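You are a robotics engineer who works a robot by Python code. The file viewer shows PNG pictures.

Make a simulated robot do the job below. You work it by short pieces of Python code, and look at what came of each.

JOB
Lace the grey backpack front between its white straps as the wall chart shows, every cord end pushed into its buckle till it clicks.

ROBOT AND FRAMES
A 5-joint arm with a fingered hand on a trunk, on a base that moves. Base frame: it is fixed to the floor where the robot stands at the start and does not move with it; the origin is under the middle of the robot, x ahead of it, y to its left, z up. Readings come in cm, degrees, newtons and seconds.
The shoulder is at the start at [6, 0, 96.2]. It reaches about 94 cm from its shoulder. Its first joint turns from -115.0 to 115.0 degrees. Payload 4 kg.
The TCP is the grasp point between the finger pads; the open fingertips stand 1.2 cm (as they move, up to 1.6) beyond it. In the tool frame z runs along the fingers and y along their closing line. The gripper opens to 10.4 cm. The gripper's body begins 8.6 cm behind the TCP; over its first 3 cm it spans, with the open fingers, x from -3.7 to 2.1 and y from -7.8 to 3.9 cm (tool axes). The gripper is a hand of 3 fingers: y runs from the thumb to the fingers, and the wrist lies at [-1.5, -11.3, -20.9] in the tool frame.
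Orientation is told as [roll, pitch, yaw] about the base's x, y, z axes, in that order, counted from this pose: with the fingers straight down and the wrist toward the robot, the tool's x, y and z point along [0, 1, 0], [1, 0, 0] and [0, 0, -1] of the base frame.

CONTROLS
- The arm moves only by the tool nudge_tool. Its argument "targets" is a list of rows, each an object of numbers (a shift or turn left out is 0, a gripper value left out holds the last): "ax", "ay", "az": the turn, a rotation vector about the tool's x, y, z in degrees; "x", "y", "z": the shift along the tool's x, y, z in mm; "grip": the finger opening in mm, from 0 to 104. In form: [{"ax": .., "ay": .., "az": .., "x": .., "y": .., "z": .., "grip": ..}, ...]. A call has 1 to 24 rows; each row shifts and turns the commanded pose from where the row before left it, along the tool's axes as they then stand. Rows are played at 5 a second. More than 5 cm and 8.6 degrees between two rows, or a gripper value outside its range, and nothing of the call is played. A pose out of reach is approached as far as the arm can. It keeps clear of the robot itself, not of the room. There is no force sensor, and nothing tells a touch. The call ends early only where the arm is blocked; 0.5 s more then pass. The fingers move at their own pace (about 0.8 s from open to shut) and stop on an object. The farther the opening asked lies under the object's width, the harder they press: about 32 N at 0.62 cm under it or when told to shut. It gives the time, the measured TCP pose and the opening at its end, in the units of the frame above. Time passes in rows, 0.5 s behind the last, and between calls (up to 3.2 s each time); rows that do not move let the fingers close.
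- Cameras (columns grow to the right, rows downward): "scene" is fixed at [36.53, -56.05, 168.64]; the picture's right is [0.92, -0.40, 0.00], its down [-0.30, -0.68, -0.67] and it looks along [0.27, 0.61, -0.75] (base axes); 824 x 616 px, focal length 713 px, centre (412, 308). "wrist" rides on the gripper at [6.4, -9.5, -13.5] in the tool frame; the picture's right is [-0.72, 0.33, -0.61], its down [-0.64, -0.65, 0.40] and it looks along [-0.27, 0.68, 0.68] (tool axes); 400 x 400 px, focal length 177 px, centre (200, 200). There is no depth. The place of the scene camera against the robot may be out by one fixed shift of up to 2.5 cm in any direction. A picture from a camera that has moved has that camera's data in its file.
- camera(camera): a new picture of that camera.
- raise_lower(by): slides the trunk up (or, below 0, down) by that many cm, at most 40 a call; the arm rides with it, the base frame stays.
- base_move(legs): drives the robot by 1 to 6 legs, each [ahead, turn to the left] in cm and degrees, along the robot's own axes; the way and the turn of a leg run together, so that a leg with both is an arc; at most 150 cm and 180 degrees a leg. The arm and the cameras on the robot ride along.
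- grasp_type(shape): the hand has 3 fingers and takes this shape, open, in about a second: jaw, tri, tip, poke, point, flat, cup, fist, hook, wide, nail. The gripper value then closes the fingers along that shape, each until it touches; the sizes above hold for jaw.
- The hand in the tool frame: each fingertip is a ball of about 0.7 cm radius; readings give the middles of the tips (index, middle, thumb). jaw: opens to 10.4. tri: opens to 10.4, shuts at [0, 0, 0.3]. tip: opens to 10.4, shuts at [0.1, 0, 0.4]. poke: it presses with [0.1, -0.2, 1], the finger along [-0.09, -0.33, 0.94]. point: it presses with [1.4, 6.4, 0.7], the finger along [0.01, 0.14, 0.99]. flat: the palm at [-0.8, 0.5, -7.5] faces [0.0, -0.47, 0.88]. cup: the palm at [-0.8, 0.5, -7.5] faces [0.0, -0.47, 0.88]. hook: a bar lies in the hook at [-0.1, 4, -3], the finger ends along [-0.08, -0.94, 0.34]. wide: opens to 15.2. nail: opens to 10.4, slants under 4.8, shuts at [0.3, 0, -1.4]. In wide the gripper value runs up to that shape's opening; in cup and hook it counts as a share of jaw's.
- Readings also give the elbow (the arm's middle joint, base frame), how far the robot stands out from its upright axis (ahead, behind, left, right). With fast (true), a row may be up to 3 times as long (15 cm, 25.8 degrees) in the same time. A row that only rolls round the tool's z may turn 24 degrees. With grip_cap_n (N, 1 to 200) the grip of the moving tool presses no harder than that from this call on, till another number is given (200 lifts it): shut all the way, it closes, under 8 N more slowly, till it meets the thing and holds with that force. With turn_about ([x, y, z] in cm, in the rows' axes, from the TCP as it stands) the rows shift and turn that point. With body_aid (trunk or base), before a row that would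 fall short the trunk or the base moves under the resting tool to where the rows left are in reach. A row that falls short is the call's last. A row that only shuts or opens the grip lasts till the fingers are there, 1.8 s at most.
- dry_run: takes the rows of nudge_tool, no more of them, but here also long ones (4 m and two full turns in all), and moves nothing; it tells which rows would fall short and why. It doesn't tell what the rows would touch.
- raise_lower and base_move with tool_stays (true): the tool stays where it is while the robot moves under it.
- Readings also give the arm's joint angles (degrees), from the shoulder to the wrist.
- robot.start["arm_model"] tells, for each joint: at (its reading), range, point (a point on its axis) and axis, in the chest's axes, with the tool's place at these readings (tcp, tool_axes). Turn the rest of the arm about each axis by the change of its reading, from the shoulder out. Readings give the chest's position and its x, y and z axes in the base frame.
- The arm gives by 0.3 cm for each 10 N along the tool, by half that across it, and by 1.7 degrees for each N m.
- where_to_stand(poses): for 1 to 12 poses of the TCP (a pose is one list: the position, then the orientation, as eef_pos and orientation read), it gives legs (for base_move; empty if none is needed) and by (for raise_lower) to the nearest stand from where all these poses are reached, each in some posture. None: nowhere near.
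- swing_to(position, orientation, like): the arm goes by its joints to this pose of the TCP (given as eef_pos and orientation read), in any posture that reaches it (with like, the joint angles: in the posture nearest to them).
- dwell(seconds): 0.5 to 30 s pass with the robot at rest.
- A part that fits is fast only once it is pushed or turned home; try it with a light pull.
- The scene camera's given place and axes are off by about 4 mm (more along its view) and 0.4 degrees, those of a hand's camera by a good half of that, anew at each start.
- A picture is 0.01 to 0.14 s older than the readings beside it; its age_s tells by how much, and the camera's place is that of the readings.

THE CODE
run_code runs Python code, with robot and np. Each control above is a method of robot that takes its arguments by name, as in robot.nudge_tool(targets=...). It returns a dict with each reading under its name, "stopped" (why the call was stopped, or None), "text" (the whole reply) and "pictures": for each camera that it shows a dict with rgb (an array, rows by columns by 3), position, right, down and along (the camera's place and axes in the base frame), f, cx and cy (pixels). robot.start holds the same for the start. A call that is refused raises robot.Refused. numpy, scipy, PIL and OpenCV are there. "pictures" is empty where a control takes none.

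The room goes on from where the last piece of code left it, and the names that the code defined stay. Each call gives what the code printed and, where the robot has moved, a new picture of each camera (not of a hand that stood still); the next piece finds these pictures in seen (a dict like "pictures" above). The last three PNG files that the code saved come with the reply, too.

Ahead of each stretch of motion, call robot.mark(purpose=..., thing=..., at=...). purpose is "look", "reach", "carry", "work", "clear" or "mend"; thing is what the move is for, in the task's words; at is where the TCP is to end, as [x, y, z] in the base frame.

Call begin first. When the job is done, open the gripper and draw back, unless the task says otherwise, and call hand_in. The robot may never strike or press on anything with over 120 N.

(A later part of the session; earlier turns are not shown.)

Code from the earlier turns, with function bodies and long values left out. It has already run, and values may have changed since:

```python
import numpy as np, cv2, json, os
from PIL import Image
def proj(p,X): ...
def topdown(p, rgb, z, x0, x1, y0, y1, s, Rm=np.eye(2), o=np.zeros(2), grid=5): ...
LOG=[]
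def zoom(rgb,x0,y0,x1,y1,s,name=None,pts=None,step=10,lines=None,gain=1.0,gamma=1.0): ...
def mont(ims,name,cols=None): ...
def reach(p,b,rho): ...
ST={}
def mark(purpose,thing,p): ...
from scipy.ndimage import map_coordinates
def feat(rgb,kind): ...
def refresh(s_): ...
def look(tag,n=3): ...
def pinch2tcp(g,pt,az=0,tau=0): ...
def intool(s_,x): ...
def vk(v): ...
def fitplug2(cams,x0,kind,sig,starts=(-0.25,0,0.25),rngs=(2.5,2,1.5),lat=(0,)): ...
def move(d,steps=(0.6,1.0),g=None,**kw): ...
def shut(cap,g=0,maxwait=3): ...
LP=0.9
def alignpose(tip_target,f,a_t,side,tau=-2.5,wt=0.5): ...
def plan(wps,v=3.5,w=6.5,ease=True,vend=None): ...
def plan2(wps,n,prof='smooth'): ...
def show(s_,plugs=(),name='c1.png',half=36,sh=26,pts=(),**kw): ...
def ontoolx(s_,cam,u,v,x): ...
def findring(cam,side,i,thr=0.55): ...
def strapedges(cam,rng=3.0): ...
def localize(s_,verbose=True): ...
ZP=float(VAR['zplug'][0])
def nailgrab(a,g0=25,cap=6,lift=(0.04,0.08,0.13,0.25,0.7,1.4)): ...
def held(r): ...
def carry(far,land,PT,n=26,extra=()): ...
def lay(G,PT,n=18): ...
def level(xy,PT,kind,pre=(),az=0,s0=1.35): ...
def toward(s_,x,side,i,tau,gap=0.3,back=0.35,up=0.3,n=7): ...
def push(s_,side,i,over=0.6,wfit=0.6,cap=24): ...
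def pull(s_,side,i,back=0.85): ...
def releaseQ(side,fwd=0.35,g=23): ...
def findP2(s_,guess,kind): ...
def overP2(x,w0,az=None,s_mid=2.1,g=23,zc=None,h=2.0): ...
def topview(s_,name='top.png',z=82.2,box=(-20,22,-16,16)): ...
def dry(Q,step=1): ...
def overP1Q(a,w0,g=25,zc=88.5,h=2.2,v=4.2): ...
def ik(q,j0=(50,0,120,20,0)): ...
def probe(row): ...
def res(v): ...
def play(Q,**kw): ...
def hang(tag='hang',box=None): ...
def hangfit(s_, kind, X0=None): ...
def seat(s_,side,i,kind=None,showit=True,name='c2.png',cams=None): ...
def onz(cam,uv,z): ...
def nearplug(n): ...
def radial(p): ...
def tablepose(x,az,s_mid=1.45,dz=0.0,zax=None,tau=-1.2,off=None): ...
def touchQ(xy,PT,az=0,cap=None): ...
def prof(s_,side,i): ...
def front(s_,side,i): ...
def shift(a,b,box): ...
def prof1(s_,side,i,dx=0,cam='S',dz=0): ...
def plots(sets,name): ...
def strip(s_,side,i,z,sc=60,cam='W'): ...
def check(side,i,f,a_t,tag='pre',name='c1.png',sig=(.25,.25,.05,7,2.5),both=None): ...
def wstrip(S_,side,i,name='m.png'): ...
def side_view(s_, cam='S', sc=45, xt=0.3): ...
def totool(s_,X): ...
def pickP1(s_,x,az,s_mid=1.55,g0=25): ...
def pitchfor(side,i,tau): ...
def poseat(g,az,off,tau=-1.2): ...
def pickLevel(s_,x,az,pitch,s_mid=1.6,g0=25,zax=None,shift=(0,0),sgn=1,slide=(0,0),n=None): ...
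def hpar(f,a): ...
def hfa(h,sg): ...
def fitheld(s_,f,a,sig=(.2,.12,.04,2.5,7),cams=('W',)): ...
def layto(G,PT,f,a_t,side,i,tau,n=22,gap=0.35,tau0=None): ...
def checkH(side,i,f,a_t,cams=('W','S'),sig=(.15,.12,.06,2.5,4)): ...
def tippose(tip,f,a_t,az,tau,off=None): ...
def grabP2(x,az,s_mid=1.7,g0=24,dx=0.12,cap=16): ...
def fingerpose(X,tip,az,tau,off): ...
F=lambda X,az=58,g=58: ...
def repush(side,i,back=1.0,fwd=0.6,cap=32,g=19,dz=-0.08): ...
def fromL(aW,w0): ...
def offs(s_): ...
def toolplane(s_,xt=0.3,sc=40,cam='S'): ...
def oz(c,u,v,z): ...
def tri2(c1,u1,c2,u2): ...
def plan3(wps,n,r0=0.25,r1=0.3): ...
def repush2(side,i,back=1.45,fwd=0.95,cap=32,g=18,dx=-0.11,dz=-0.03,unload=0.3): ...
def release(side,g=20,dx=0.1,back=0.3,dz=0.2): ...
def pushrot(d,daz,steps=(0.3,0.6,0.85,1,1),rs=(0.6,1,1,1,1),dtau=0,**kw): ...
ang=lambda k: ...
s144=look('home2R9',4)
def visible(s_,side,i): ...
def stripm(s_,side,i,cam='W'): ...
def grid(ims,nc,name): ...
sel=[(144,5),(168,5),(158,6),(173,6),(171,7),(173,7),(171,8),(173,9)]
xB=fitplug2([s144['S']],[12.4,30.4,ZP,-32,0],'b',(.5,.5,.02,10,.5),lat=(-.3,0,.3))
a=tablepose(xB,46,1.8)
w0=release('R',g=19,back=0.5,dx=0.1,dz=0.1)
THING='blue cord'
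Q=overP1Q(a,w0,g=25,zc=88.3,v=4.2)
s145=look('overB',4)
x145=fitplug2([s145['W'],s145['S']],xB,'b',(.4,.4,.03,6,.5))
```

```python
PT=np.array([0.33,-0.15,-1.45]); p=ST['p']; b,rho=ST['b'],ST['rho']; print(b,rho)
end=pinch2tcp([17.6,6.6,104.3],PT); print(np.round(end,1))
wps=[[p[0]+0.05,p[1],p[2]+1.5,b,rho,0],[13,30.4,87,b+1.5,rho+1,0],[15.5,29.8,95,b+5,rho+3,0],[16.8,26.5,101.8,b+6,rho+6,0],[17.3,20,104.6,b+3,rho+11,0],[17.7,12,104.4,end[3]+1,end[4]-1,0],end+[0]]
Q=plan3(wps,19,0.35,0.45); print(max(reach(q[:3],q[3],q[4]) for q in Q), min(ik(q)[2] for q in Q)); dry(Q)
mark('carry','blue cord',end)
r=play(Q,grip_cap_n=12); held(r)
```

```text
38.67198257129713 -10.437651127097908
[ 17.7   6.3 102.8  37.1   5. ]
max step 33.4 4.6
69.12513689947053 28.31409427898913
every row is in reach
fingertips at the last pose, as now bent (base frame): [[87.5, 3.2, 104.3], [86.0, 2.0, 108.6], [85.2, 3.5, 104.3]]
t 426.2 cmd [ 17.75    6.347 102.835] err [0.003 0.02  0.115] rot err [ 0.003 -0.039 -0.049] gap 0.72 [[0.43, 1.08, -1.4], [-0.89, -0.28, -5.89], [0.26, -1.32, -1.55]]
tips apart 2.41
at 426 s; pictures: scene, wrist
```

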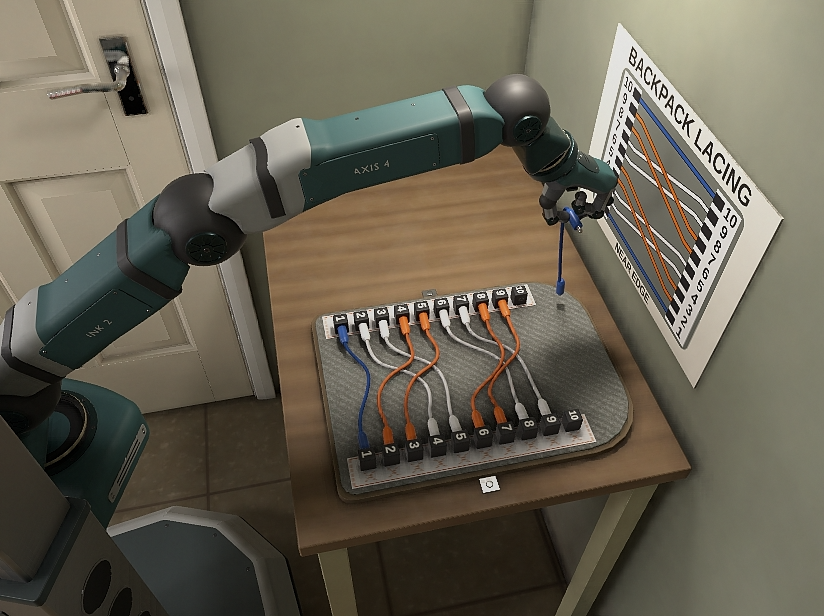

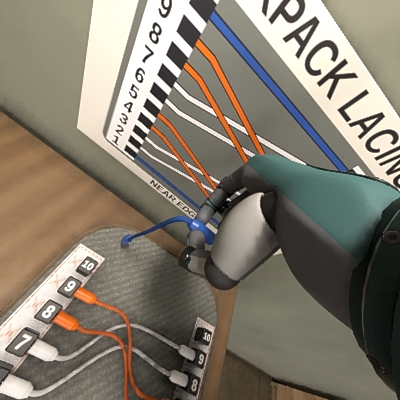

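```python
s147=look('hangB',4); localize(s147); g=(s147['T'][0]+s147['T'][2])/2; print('pinch',g)
F=[cv2.GaussianBlur(feat(c['rgb'],'b').astype(np.float32),(0,0),sg) for c,sg in ((s147['S'],2.6),(s147['W'],2.2))]
xs,ys,zs=np.meshgrid(g[0]+np.arange(-5,5,.1),g[1]+np.arange(-3,8,.1),g[2]+np.arange(-22,-15.5,.15),indexing='ij'); X=np.c_[xs.ravel(),ys.ravel(),zs.ravel()]
sc=0
for c,f_ in zip((s147['S'],s147['W']),F):
    uv=proj(c,X); sc=sc+map_coordinates(f_,[uv[:,1]-.5,uv[:,0]-.5],order=1)/f_.max()
c=X[np.argmax(sc)]; print('hanging plug centre',c,'rel',c-g,'touch at pinch z',round(g[2]-(c[2]-2.25-81.76),2))
f,a_t=hfa(np.array([1.95,-0.17,-1.3,-5,4]),-1); print(f,a_t)
x147=fitheld(s147,f,a_t,cams=('W','S')); show(s147,[x147]); print(intool(s147,x147))
mont([zoom(cam['rgb'],*(proj(cam,c).round()-30),*(proj(cam,c).round()+30),8,pts=[(*proj(cam,c),(255,0,0))]) for cam in (s147['S'],s147['W'])],'m.png')
```

```text
loc 7 25 shift [ 0.033 -0.067 -0.009] true-cmd [ 0.032 -0.046  0.009] res 0.1 edge -0.06
pinch [ 17.66    6.571 104.334]
hanging plug centre [17.66   8.871 86.684] rel [ -0.     2.3  -17.65] touch at pinch z 101.66
[-1.608 -0.    -1.164] [-0.994  0.087  0.07 ]
held [ 1.95 -0.17 -1.3  -5.    4.  ] -> [ 2.009 -0.17  -1.292 -7.049  9.187] score 70.0
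(array([-1.638,  0.073, -0.972]), array([-0.98 ,  0.121,  0.16 ]), np.float64(9.186914488172645), np.float64(172.95055858489977))
at 429 s; pictures: c1.png, m.png
```

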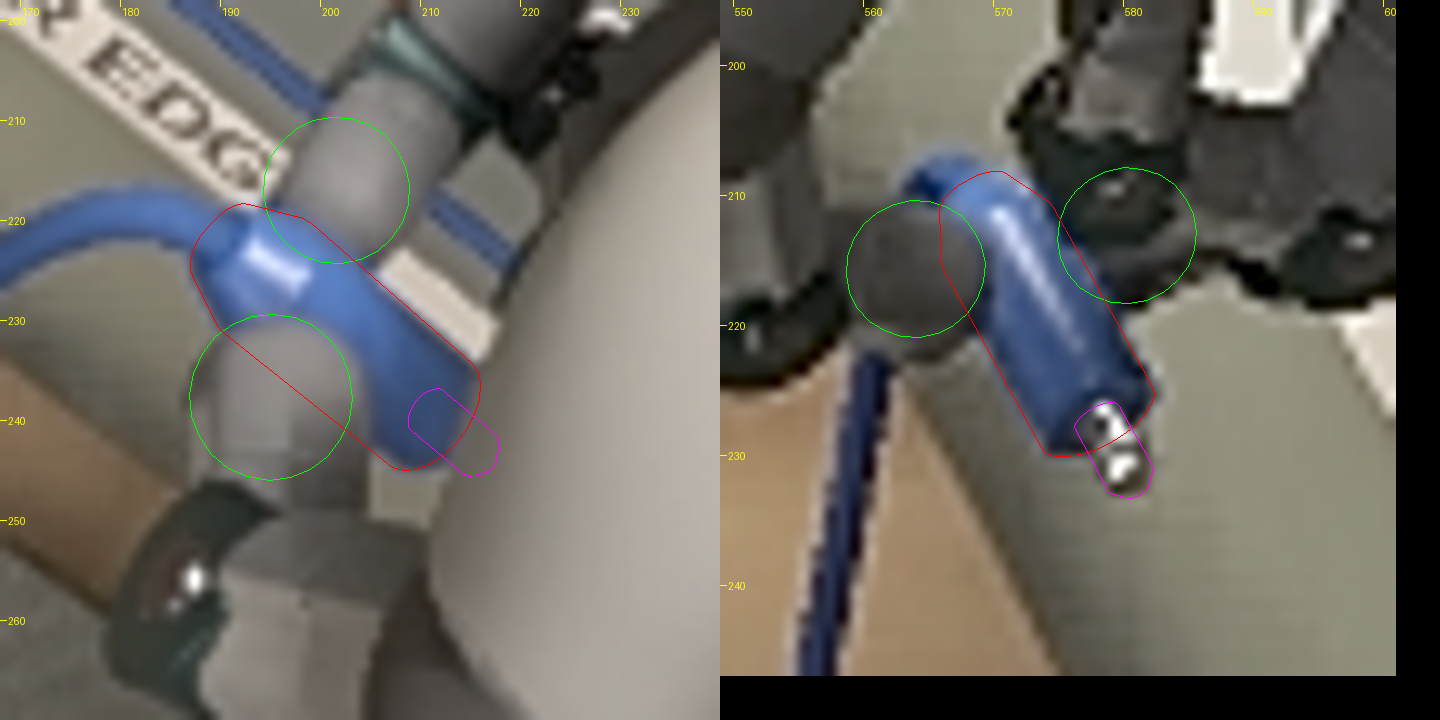

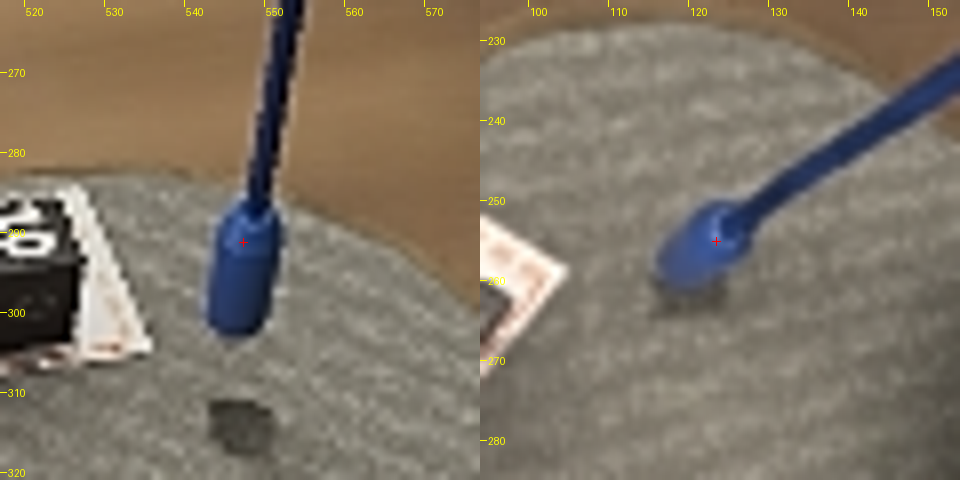

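```python
OFF=np.array([0.1,0.06,-0.1])
f,a_t=hfa(np.array([1.98,-0.17,-1.29,-3.5,5.5]),-1)
G=[(17.7,6.5,103.3),(17.7,5.8,102.3),(17.7,3.8,101.0),(17.7,0.8,97.3),(17.6,-2.2,92.8),(16.7,-4.7,88.7),(15.2,-6.1,86),(14.55,-6.6,85)]
Q=layto(G,PT,f,a_t,'R',10,14.5,n=19); print(np.round(Q[-6:],1))
r=play(Q); s148=checkH('R',10,f,a_t); topview(s148)
```

```text
align: az -88.6 el -3.5 lean -2.7 tau 14.0
[[15.5 -6.1 85.4 23.2 -6.8  0. ]
 [14.8 -6.7 84.3 23.  -7.   0. ]
 [14.3 -7.1 83.3 23.1 -7.   0. ]
 [14.1 -7.6 82.6 23.1 -7.   0. ]
 [14.1 -8.1 82.3 23.1 -7.   0. ]
 [14.1 -8.3 82.3 23.1 -7.   0. ]]
t 433.0 cmd [14.125 -8.256 82.292] err [-0.065  0.055 -0.202] rot err [0.155 0.023 0.013] gap 0.73 [[0.44, 0.92, -1.38], [-0.88, -0.31, -5.83], [0.21, -1.44, -1.48]]
loc 2 9 shift [ 0.053 -0.027 -0.056] true-cmd [ 0.021  0.043 -0.129] res 0.19 edge 0.07
held [ 1.98 -0.17 -1.29 -3.5   5.5 ] -> [ 1.973 -0.236 -1.271 -4.042  5.433] score 44.0
held [ 1.98 -0.17 -1.29 -3.5   5.5 ] -> [ 1.989 -0.227 -1.247 -4.07   5.513] score 71.3
tip-socket W [-0.114  0.346 -0.029] WS [-0.11   0.328 -0.059] rigid [-0.072  0.336 -0.024]
at 433 s; pictures: scene, wrist, c1.png, top.png
```

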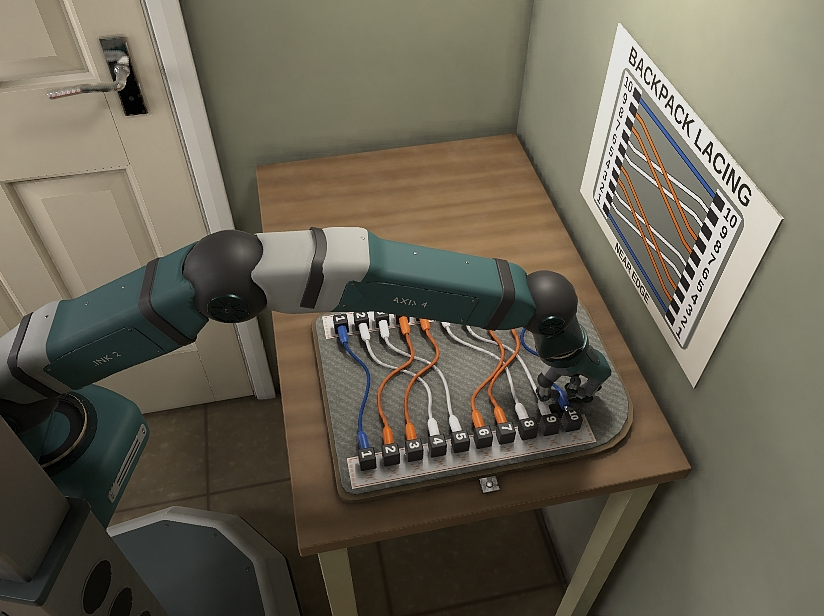

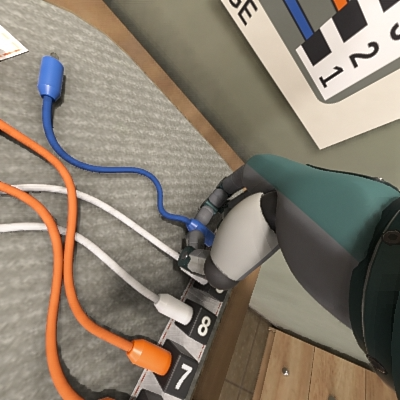

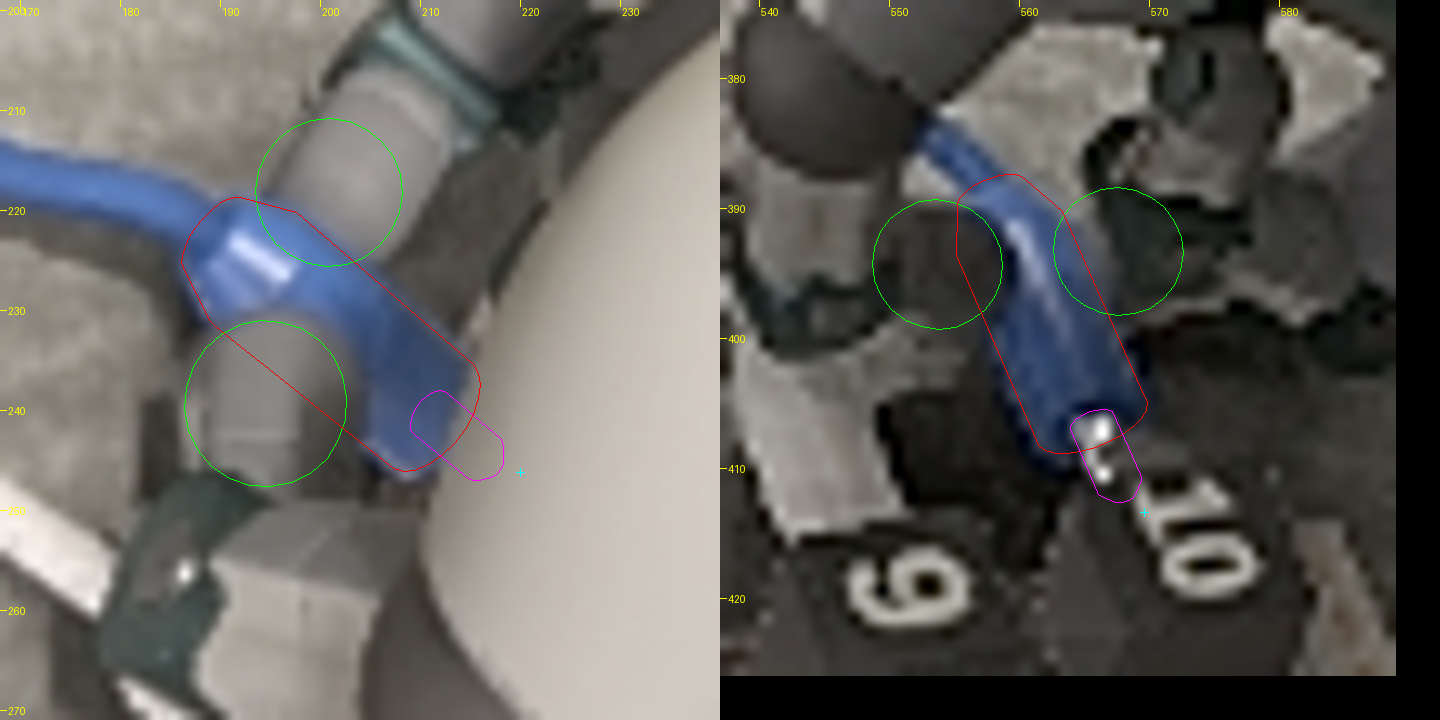

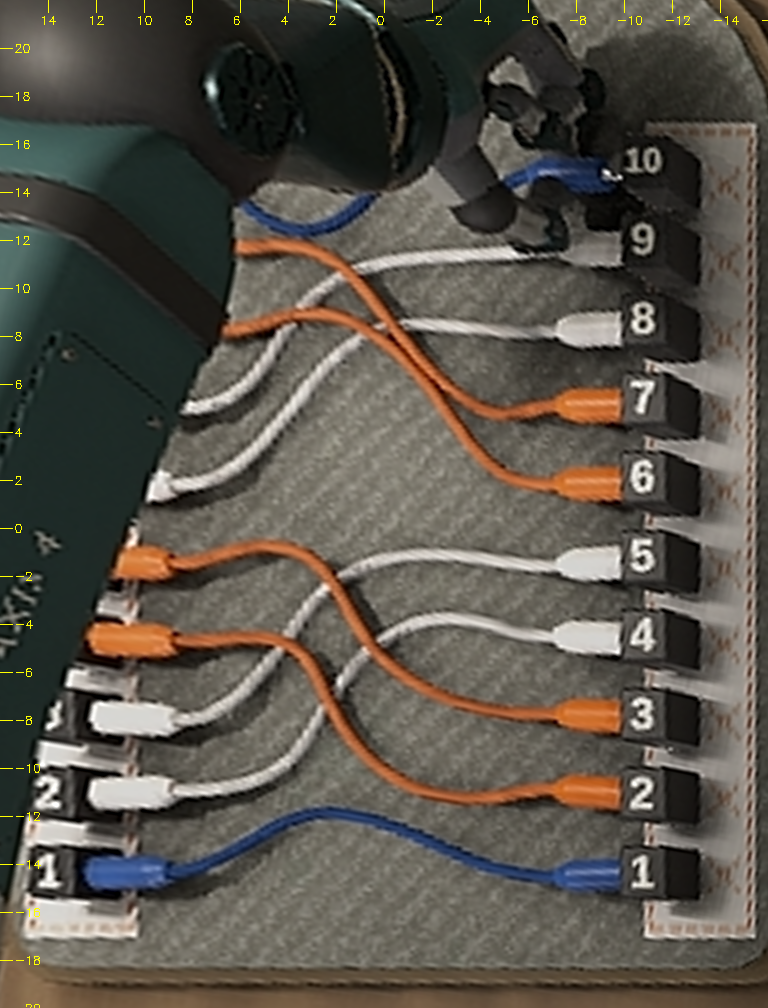

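```python
def push2(s_,side,i,e,tail=(0,0),over=0.55,cap=27,daz=0):
    sg=1 if side=='L' else -1; e=np.array(e); D=-sg*e[1]+LP+over
    R=ST['R']; az=np.degrees(np.arctan2(R[1,1],R[0,1])); tau=-np.degrees(np.arcsin(R[2,1])); pt=np.array([0.33,-0.15,-1.45]); g=ST['p']+R@pt
    mark('work',THING+' end, %s buckle %d'%('left' if sg>0 else 'right',i),ST['p']+[0,sg*D,0])
    Q=[pinch2tcp(g+[-e[0]*c+tail[0]*t,sg*D*k,-e[2]*c+tail[1]*t],pt,az+daz*t,tau)+[0] for k,c,t in ((0.08,0.8,0),(0.22,1,0),(0.42,1,0.15),(0.62,1,0.55),(0.8,1,0.9),(0.93,1,1),(1,1,1))]
    free=(s_['p']-s_['cmd'][0])[1]
    r=play(Q,grip_cap_n=cap); s2_=look('home'+side+str(i),4); localize(s2_); print('force',round(-sg*((s2_['p']-s2_['cmd'][0])[1]-free)/0.015,1),s2_['T'][[0,2]])
    return s2_
s149=push2(s148,'R',10,(-0.12,0.32,-0.03),tail=(0.05,-0.1),daz=1.5)
grid([stripm(s149,'R',10),stripm(s149,'R',10,'S'),stripm(s148,'R',8),stripm(s149,'R',8),stripm(s149,'R',7),stripm(s144,'R',9,'S')],2,'m.png')
```

```text
t 434.6 cmd [ 14.308 -10.066  82.232] err [ 0.217  0.437 -0.182] rot err [ 0.134 -0.076 -0.281] gap 0.56 [[0.4, 0.97, -1.32], [-0.84, -0.3, -5.9], [0.47, -1.22, -1.44]]
loc 2 12 shift [ 0.021  0.002 -0.035] true-cmd [ 0.111  0.473 -0.19 ] res 0.15 edge -0.08
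force 28.6 [[15.672 -9.087 83.051]
 [13.577 -9.024 83.7  ]]
at 435 s; pictures: scene, wrist, m.png
```

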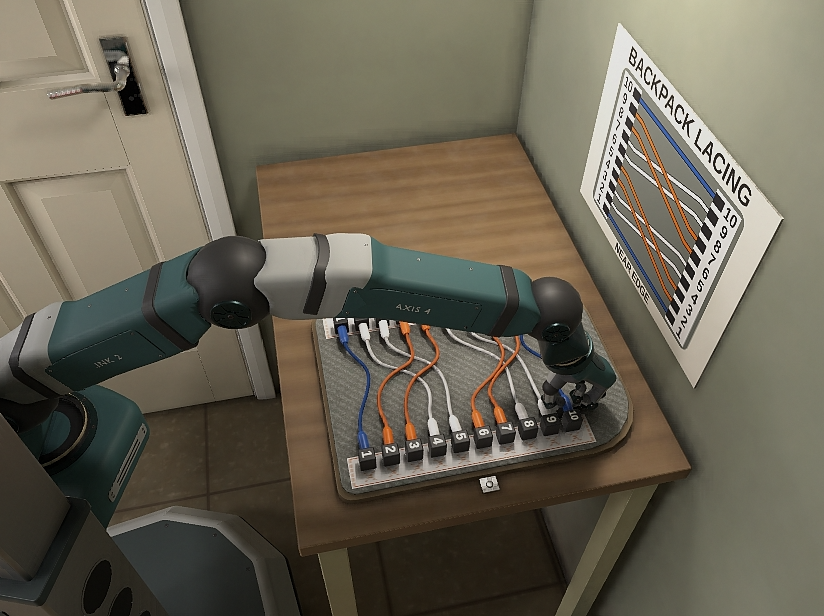

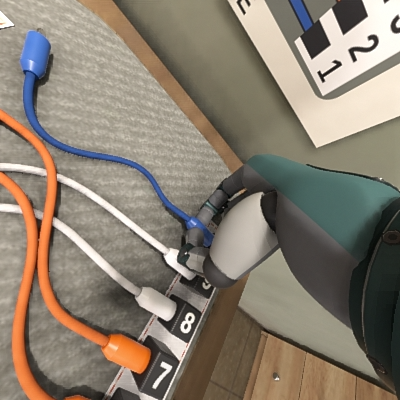

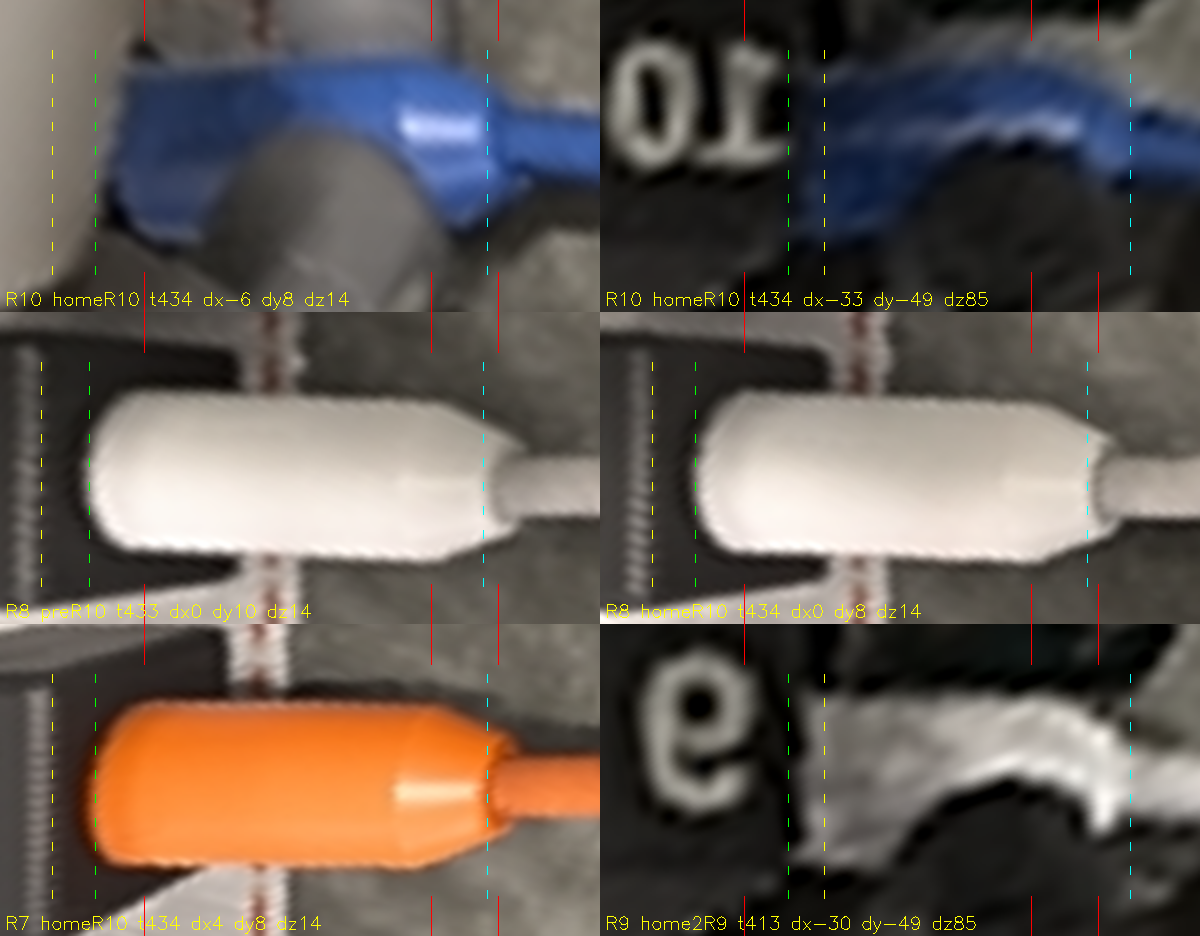

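```python
W=s149['W']; print(oz(W,41,33,82.385),oz(W,30,75,82.385))
A=oz(W,40,35,82.385); B=oz(W,30,75,82.385); az=np.degrees(np.arctan2(*(A-B)[[1,0]]))
xP=fitplug2([s148['W'],s149['W']],[A[0],A[1],82.385,az,0],'b',(.6,.6,.02,12,.5),lat=(-.3,0,.3),starts=(-.5,0,.5)); show(s149,[xP])
Image.fromarray(topdown(W,W['rgb'],82.2,6,24,-12,14,30,grid=2)).save('top.png')
for az_ in (-15,-20,-25,-30,-35): tablepose(xP,az_,1.6,zax=82.385)
```

```text
[17.822  9.286 82.385] [14.824  7.105 82.385]
plug [17.282  8.859 82.383 36.659 -0.145] score 130.7
pose [16.016  7.971 80.913] b,rho 41.0 24.8 lean 16.0 reach 59.0 misalign -38.3
pose [16.066  8.068 80.93 ] b,rho 42.7 31.2 lean 20.6 reach 58.2 misalign -33.3
pose [16.138  8.168 80.959] b,rho 45.0 37.8 lean 25.7 reach 57.2 misalign -28.3
pose [16.235  8.27  81.008] b,rho 48.2 44.8 lean 31.7 reach 56.0 misalign -23.3
pose [16.365  8.375 81.086] b,rho 52.5 52.3 lean 38.9 reach 54.6 misalign -18.3
at 435 s; pictures: c1.png, top.png
```

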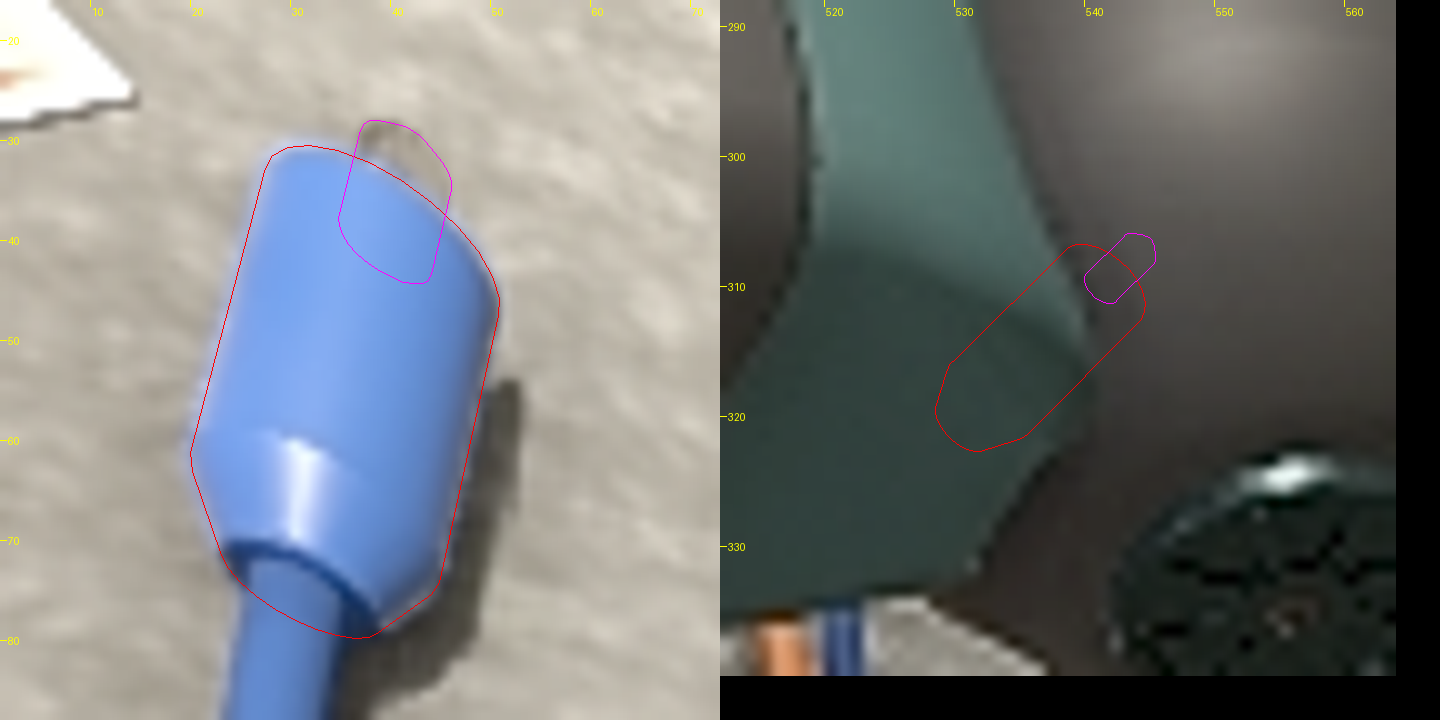

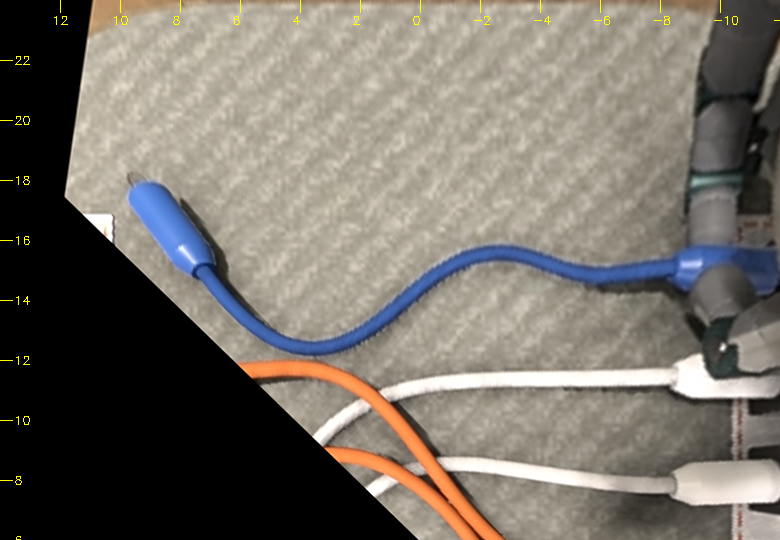

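```python
for k,s in enumerate(LOG[:60]):
    r=s['r']; print(k,s['tag'],round(r['time_s'],1),r.get('gripper_opening',r.get('opening')),r['fingertips'])
print(list(LOG[-1]['r'].keys()))
```

```text
0 start 0.0 None [[0.63, 5.78, 0.29], [-1.05, 5.89, 0.42], [0.01, -5.84, 0.25]]
1 pass1 1.7 None [[0.63, 5.78, 0.29], [-1.05, 5.89, 0.42], [0.01, -5.84, 0.25]]
2 pass2 4.0 None [[0.63, 5.78, 0.29], [-1.05, 5.89, 0.42], [0.01, -5.84, 0.25]]
Traceback (most recent call last):
  File "code227", line 2, in <module>
    r=s['r']; print(k,s['tag'],round(r['time_s'],1),r.get('gripper_opening',r.get('opening')),r['fingertips'])
                                     ~^^^^^^^^^^
KeyError: 'time_s'
at 435 s; pictures: none, as the robot has not moved
```

```python
for k in (25,26,27,30): refresh(LOG[k])
def toolplane(s_,xt=0.0,sc=40,cam='S'):
    ys=np.arange(-8,10,1/sc); zs=np.arange(-12,3,1/sc); Y,Z=np.meshgrid(ys,zs)
    Pn=s_['p']+np.stack([Y*0+xt,Y,Z],-1)@s_['R'].T; uv=proj(s_[cam],Pn).astype(np.float32)
    im=cv2.remap(s_[cam]['rgb'],uv[...,0]-.5,uv[...,1]-.5,cv2.INTER_CUBIC); im=(255*(im/255.)**0.7).astype(np.uint8)
    for y in range(-8,10,2):
        cv2.line(im,(int((y+8)*sc),0),(int((y+8)*sc),im.shape[0]),(255,255,0),1); cv2.putText(im,str(y),(int((y+8)*sc)+2,12),0,0.45,(255,255,0))
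    for z in range(-12,3,2):
        cv2.line(im,(0,int((z+12)*sc)),(im.shape[1],int((z+12)*sc)),(255,255,0),1); cv2.putText(im,str(z),(2,int((z+12)*sc)-2),0,0.45,(255,255,0))
    d=s_['R'].T@(s_[cam]['position']-s_['p']); print(s_['tag'],'view dir in tool',np.round(d/np.linalg.norm(d),2),s_['r']['fingertips'])
    return im
grid([toolplane(LOG[k]) for k in (25,26,27,30)],2,'m.png')
grid([toolplane(LOG[k],cam='W') for k in (25,26,27,30)],2,'m2.png')
```

```text
afterL2 view dir in tool [-0.58 -0.1  -0.81] [[-0.01, 5.66, 0.31], [-0.88, -0.41, -4.66], [0.12, -5.73, 0.19]]
overP2 view dir in tool [-0.63 -0.23 -0.74] [[0.08, 1.87, 0.27], [-0.91, -0.42, -4.82], [-0.01, -2.09, 0.16]]
shutP2 view dir in tool [-0.63 -0.19 -0.75] [[0.12, 0.74, 0.43], [-0.91, -0.37, -5.17], [-0.08, -1.55, 0.28]]
midR4 view dir in tool [-0.6  -0.05 -0.8 ] [[0.13, 0.39, 0.45], [-0.85, -0.56, -5.2], [-0.01, -0.81, 0.29]]
afterL2 view dir in tool [ 0.35 -0.54 -0.77] [[-0.01, 5.66, 0.31], [-0.88, -0.41, -4.66], [0.12, -5.73, 0.19]]
overP2 view dir in tool [ 0.35 -0.54 -0.77] [[0.08, 1.87, 0.27], [-0.91, -0.42, -4.82], [-0.01, -2.09, 0.16]]
shutP2 view dir in tool [ 0.35 -0.54 -0.77] [[0.12, 0.74, 0.43], [-0.91, -0.37, -5.17], [-0.08, -1.55, 0.28]]
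midR4 view dir in tool [ 0.35 -0.54 -0.77] [[0.13, 0.39, 0.45], [-0.85, -0.56, -5.2], [-0.01, -0.81, 0.29]]
at 435 s; pictures: m.png, m2.png
```

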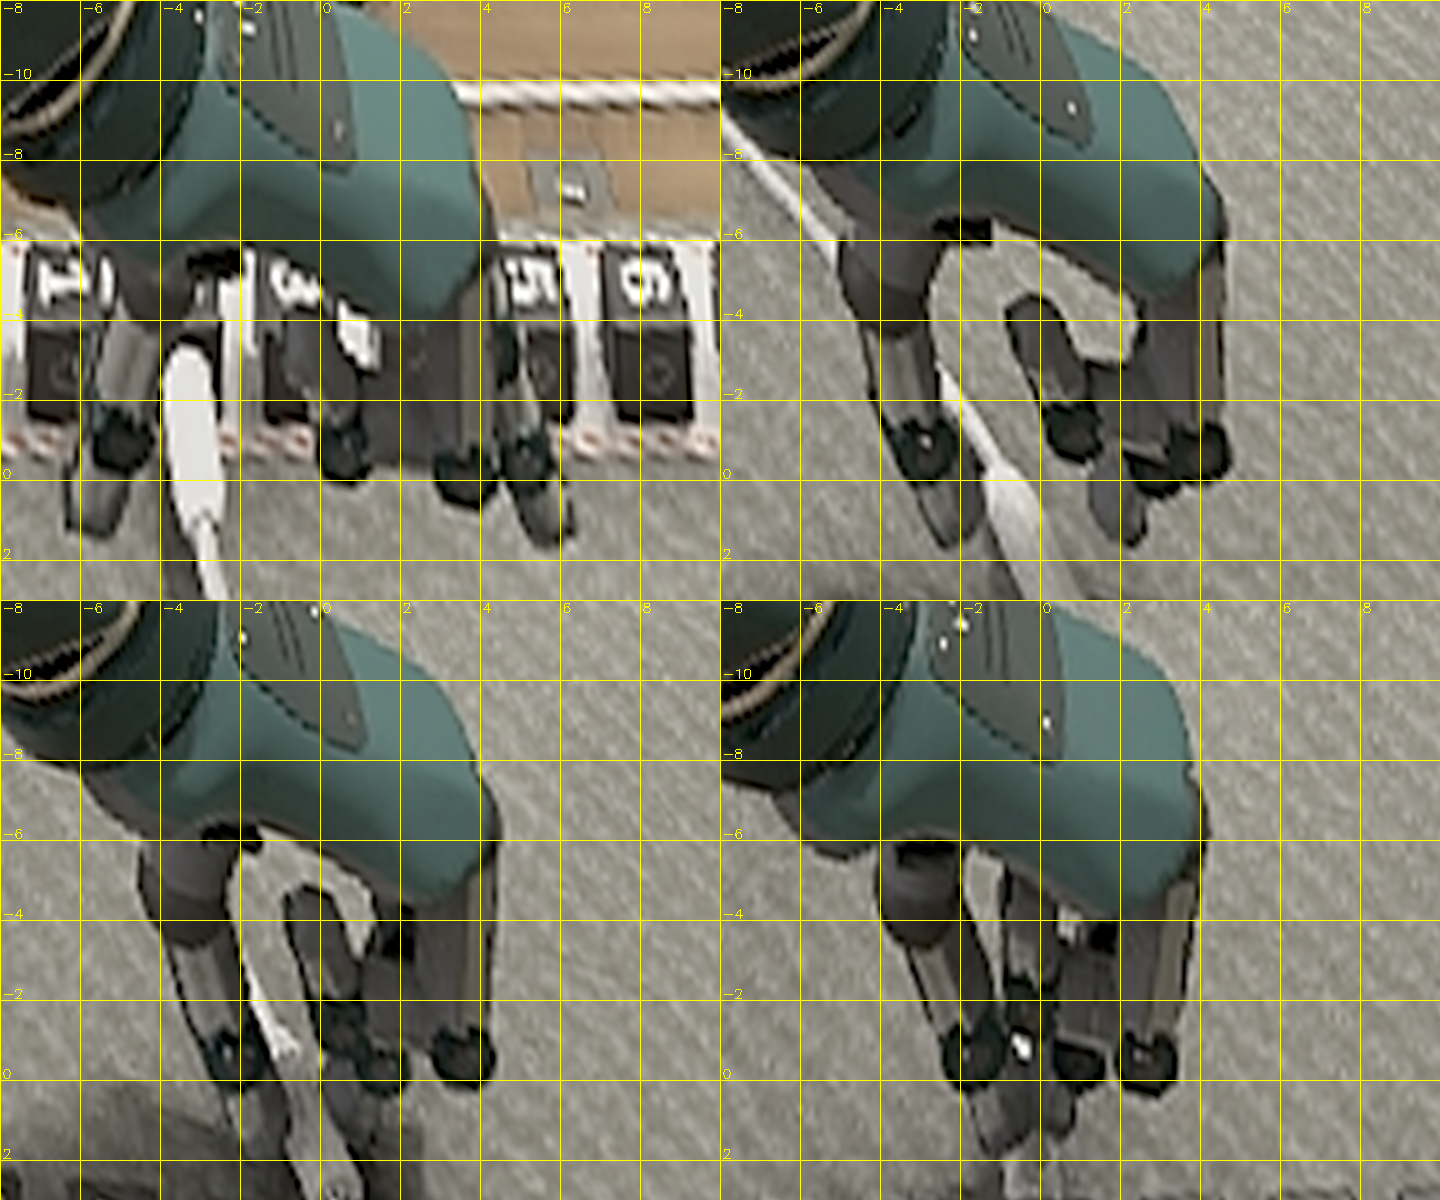

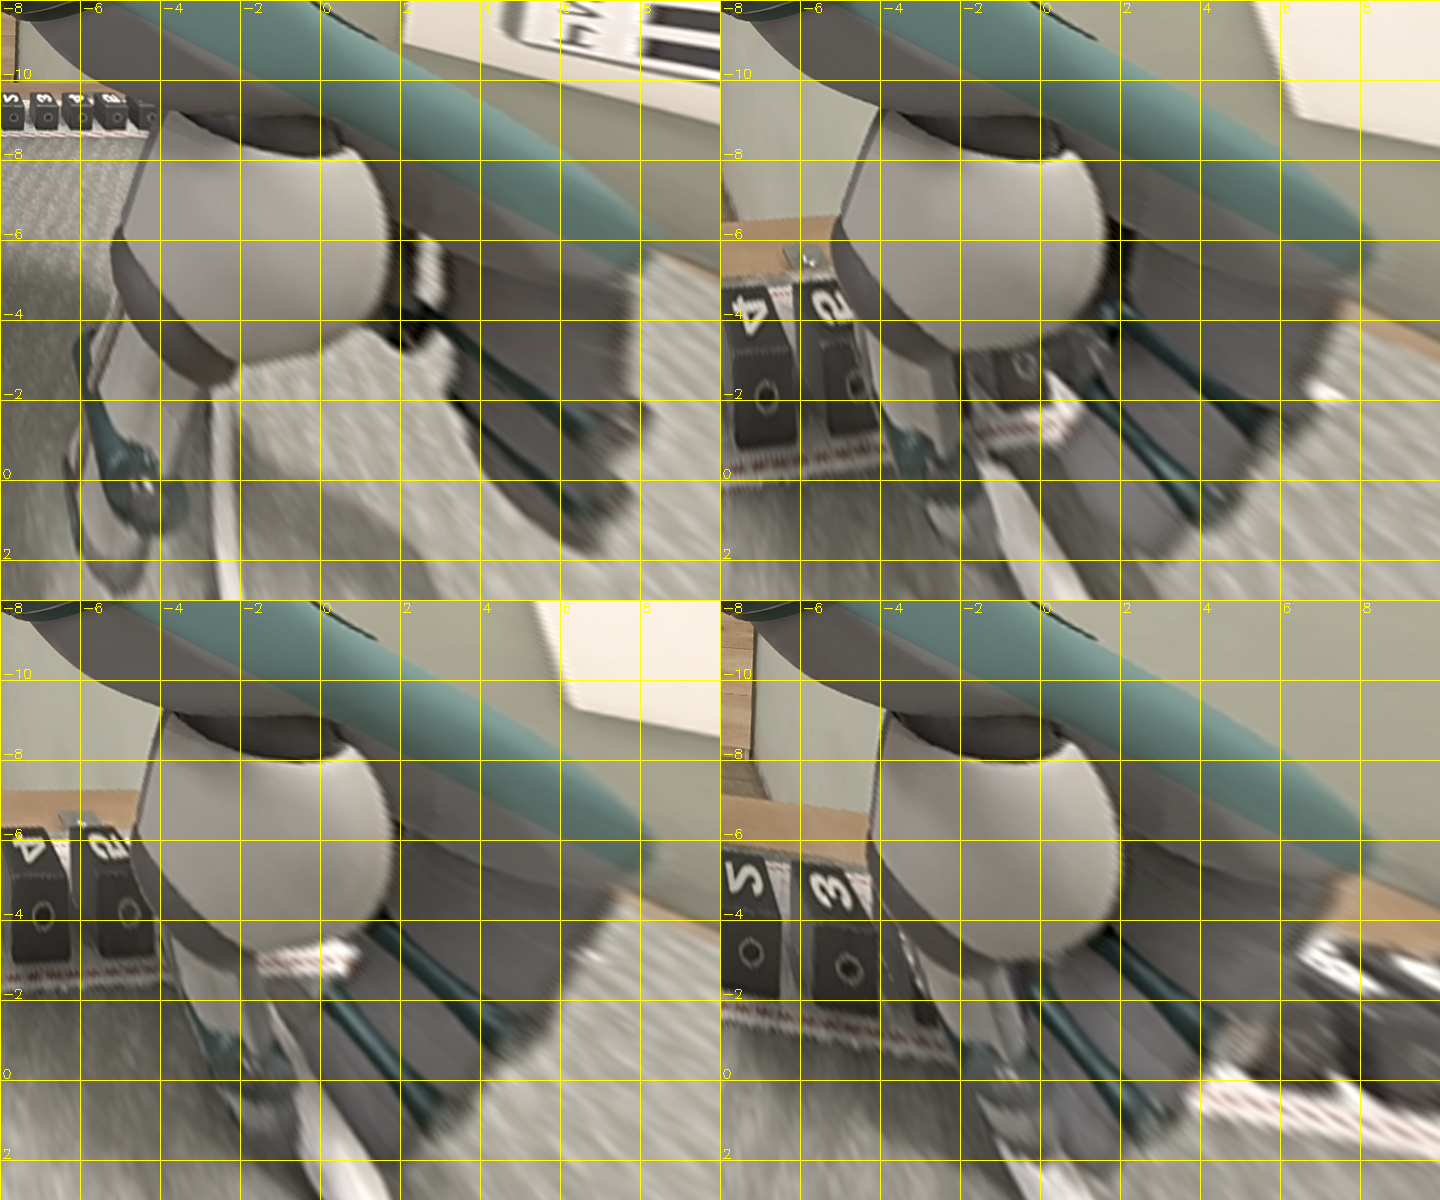

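```python
OFF=np.array([0.1,0.06,-0.1])
aT=fingerpose([13.75,7.85,82.58+2.2],[0.0,-4.0,0.22],3,-3,OFF); print(aT)
w0=release('R',g=19,back=0.45,dx=0.1,dz=0.2); w0[0][2]+=0.1
p=np.array(w0[0][:3]); b,rho=w0[0][3:5]; k=lambda u:[b+(aT[3]-b)*u,rho+(aT[4]-rho)*u]
mark('reach','blue cord end',aT)
wps=w0+[[p[0]+0.5,p[1]+2.5,86.3,*k(0.2),19],[p[0]+1.8,-0.5,87.0,*k(0.65),66],[aT[0]-0.1,aT[1]-1.2,86.0,*k(0.98),66],[*aT,66]]
r=play(plan(wps,v=3.6)); s150=look('overNudge',4); localize(s150); print(s150['T'])
x150=fitplug2([s150['W'],s150['S']],xP,'b',(.3,.3,.03,6,.5)); show(s150,[x150],half=60,sh=40)
```

```text
[17.628  7.991 85.309 40.039  2.996]
t 435.7 cmd [14.408 -9.616 82.432] err [ 0.098  0.034 -0.062] rot err [0.16  0.215 0.079] gap 1.99 [[0.3, 1.84, -1.41], [-0.87, -0.5, -5.15], [0.32, -1.78, -1.39]]
t 437.9 cmd [17.628  7.991 85.309] err [0.012 0.138 0.001] rot err [0.098 0.068 0.055] gap 6.6 [[0.0, 4.0, -0.05], [-0.89, -0.39, -4.68], [0.03, -4.1, -0.06]]
loc 4 25 shift [ 0.     0.009 -0.059] true-cmd [ 0.007  0.06  -0.044] res 0.07 edge -0.07
[[21.622  8.253 85.518]
 [17.064  6.965 89.884]
 [13.541  7.869 85.117]]
plug [17.268  8.891 82.384 36.851 -0.171] score 82.0
at 438 s; pictures: scene, wrist, c1.png
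```

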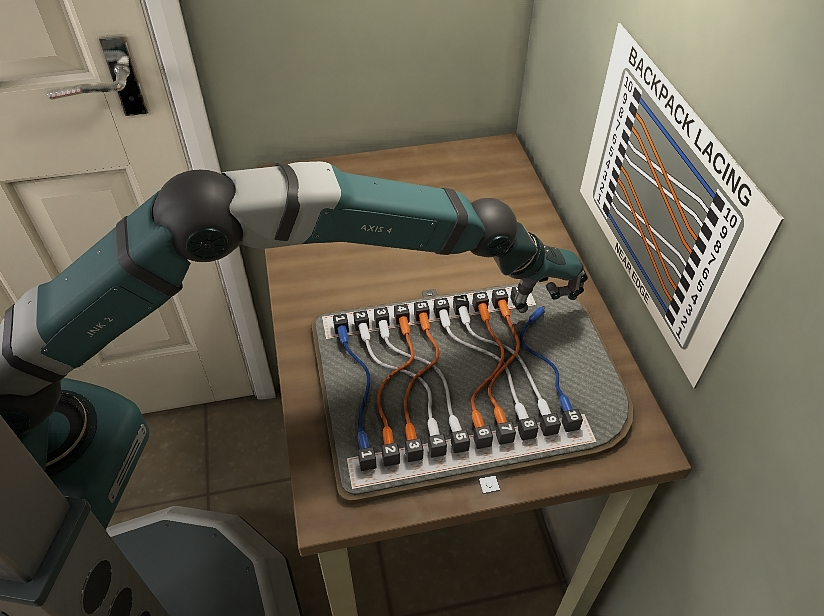

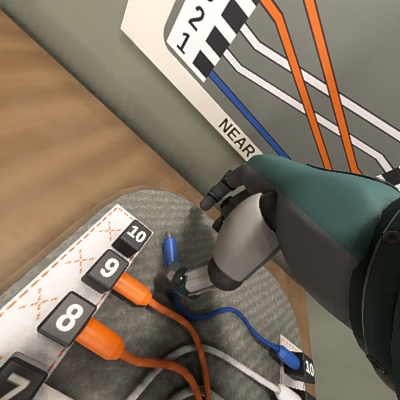

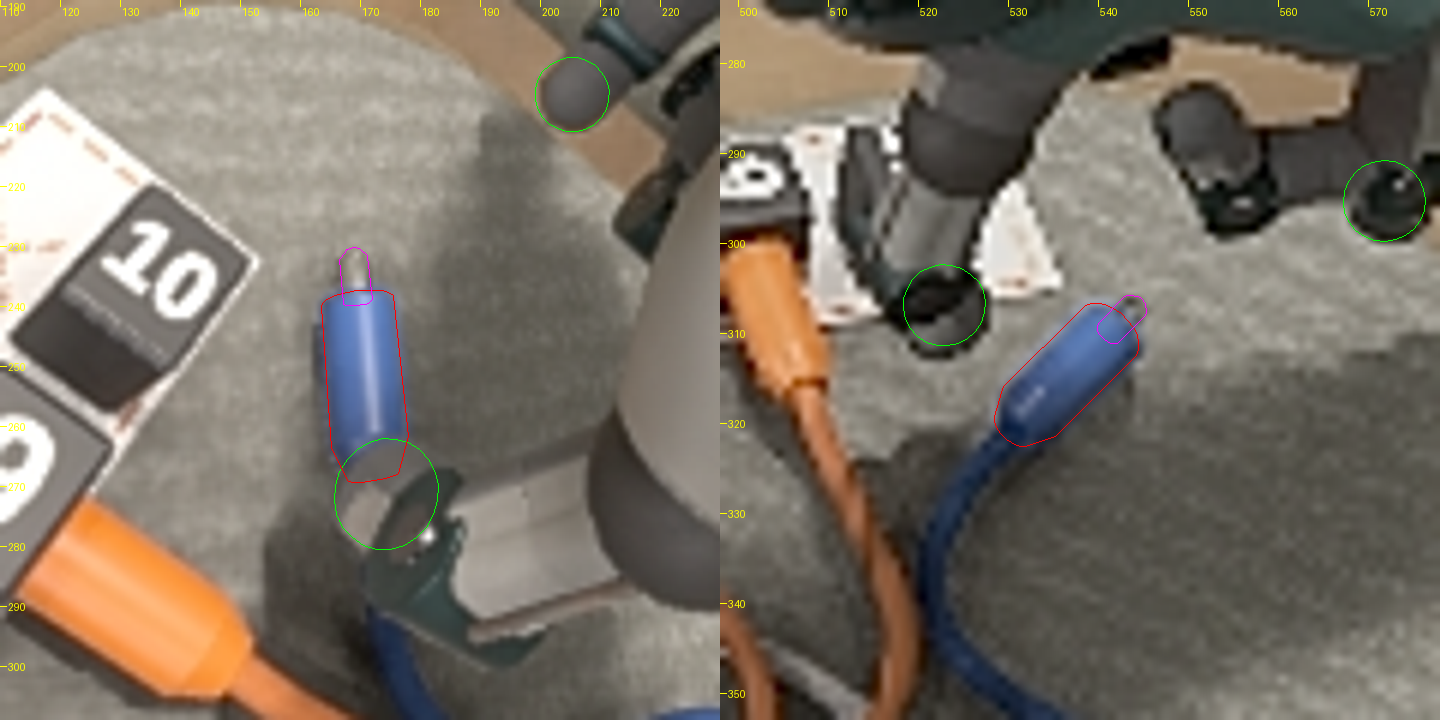

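```python
grid([toolplane(s150),toolplane(s150,cam='W')],2,'m.png')
W,S=s150['W'],s150['S']
mont([zoom(W['rgb'],160,250,220,310,12,gamma=0.6),zoom(S['rgb'],505,275,545,315,18,gamma=0.6)],'m2.png')
```

```text
overNudge view dir in tool [-0.56 -0.32 -0.77] [[0.0, 4.0, -0.05], [-0.89, -0.39, -4.68], [0.03, -4.1, -0.06]]
overNudge view dir in tool [ 0.35 -0.54 -0.77] [[0.0, 4.0, -0.05], [-0.89, -0.39, -4.68], [0.03, -4.1, -0.06]]
at 438 s; pictures: m.png, m2.png
```

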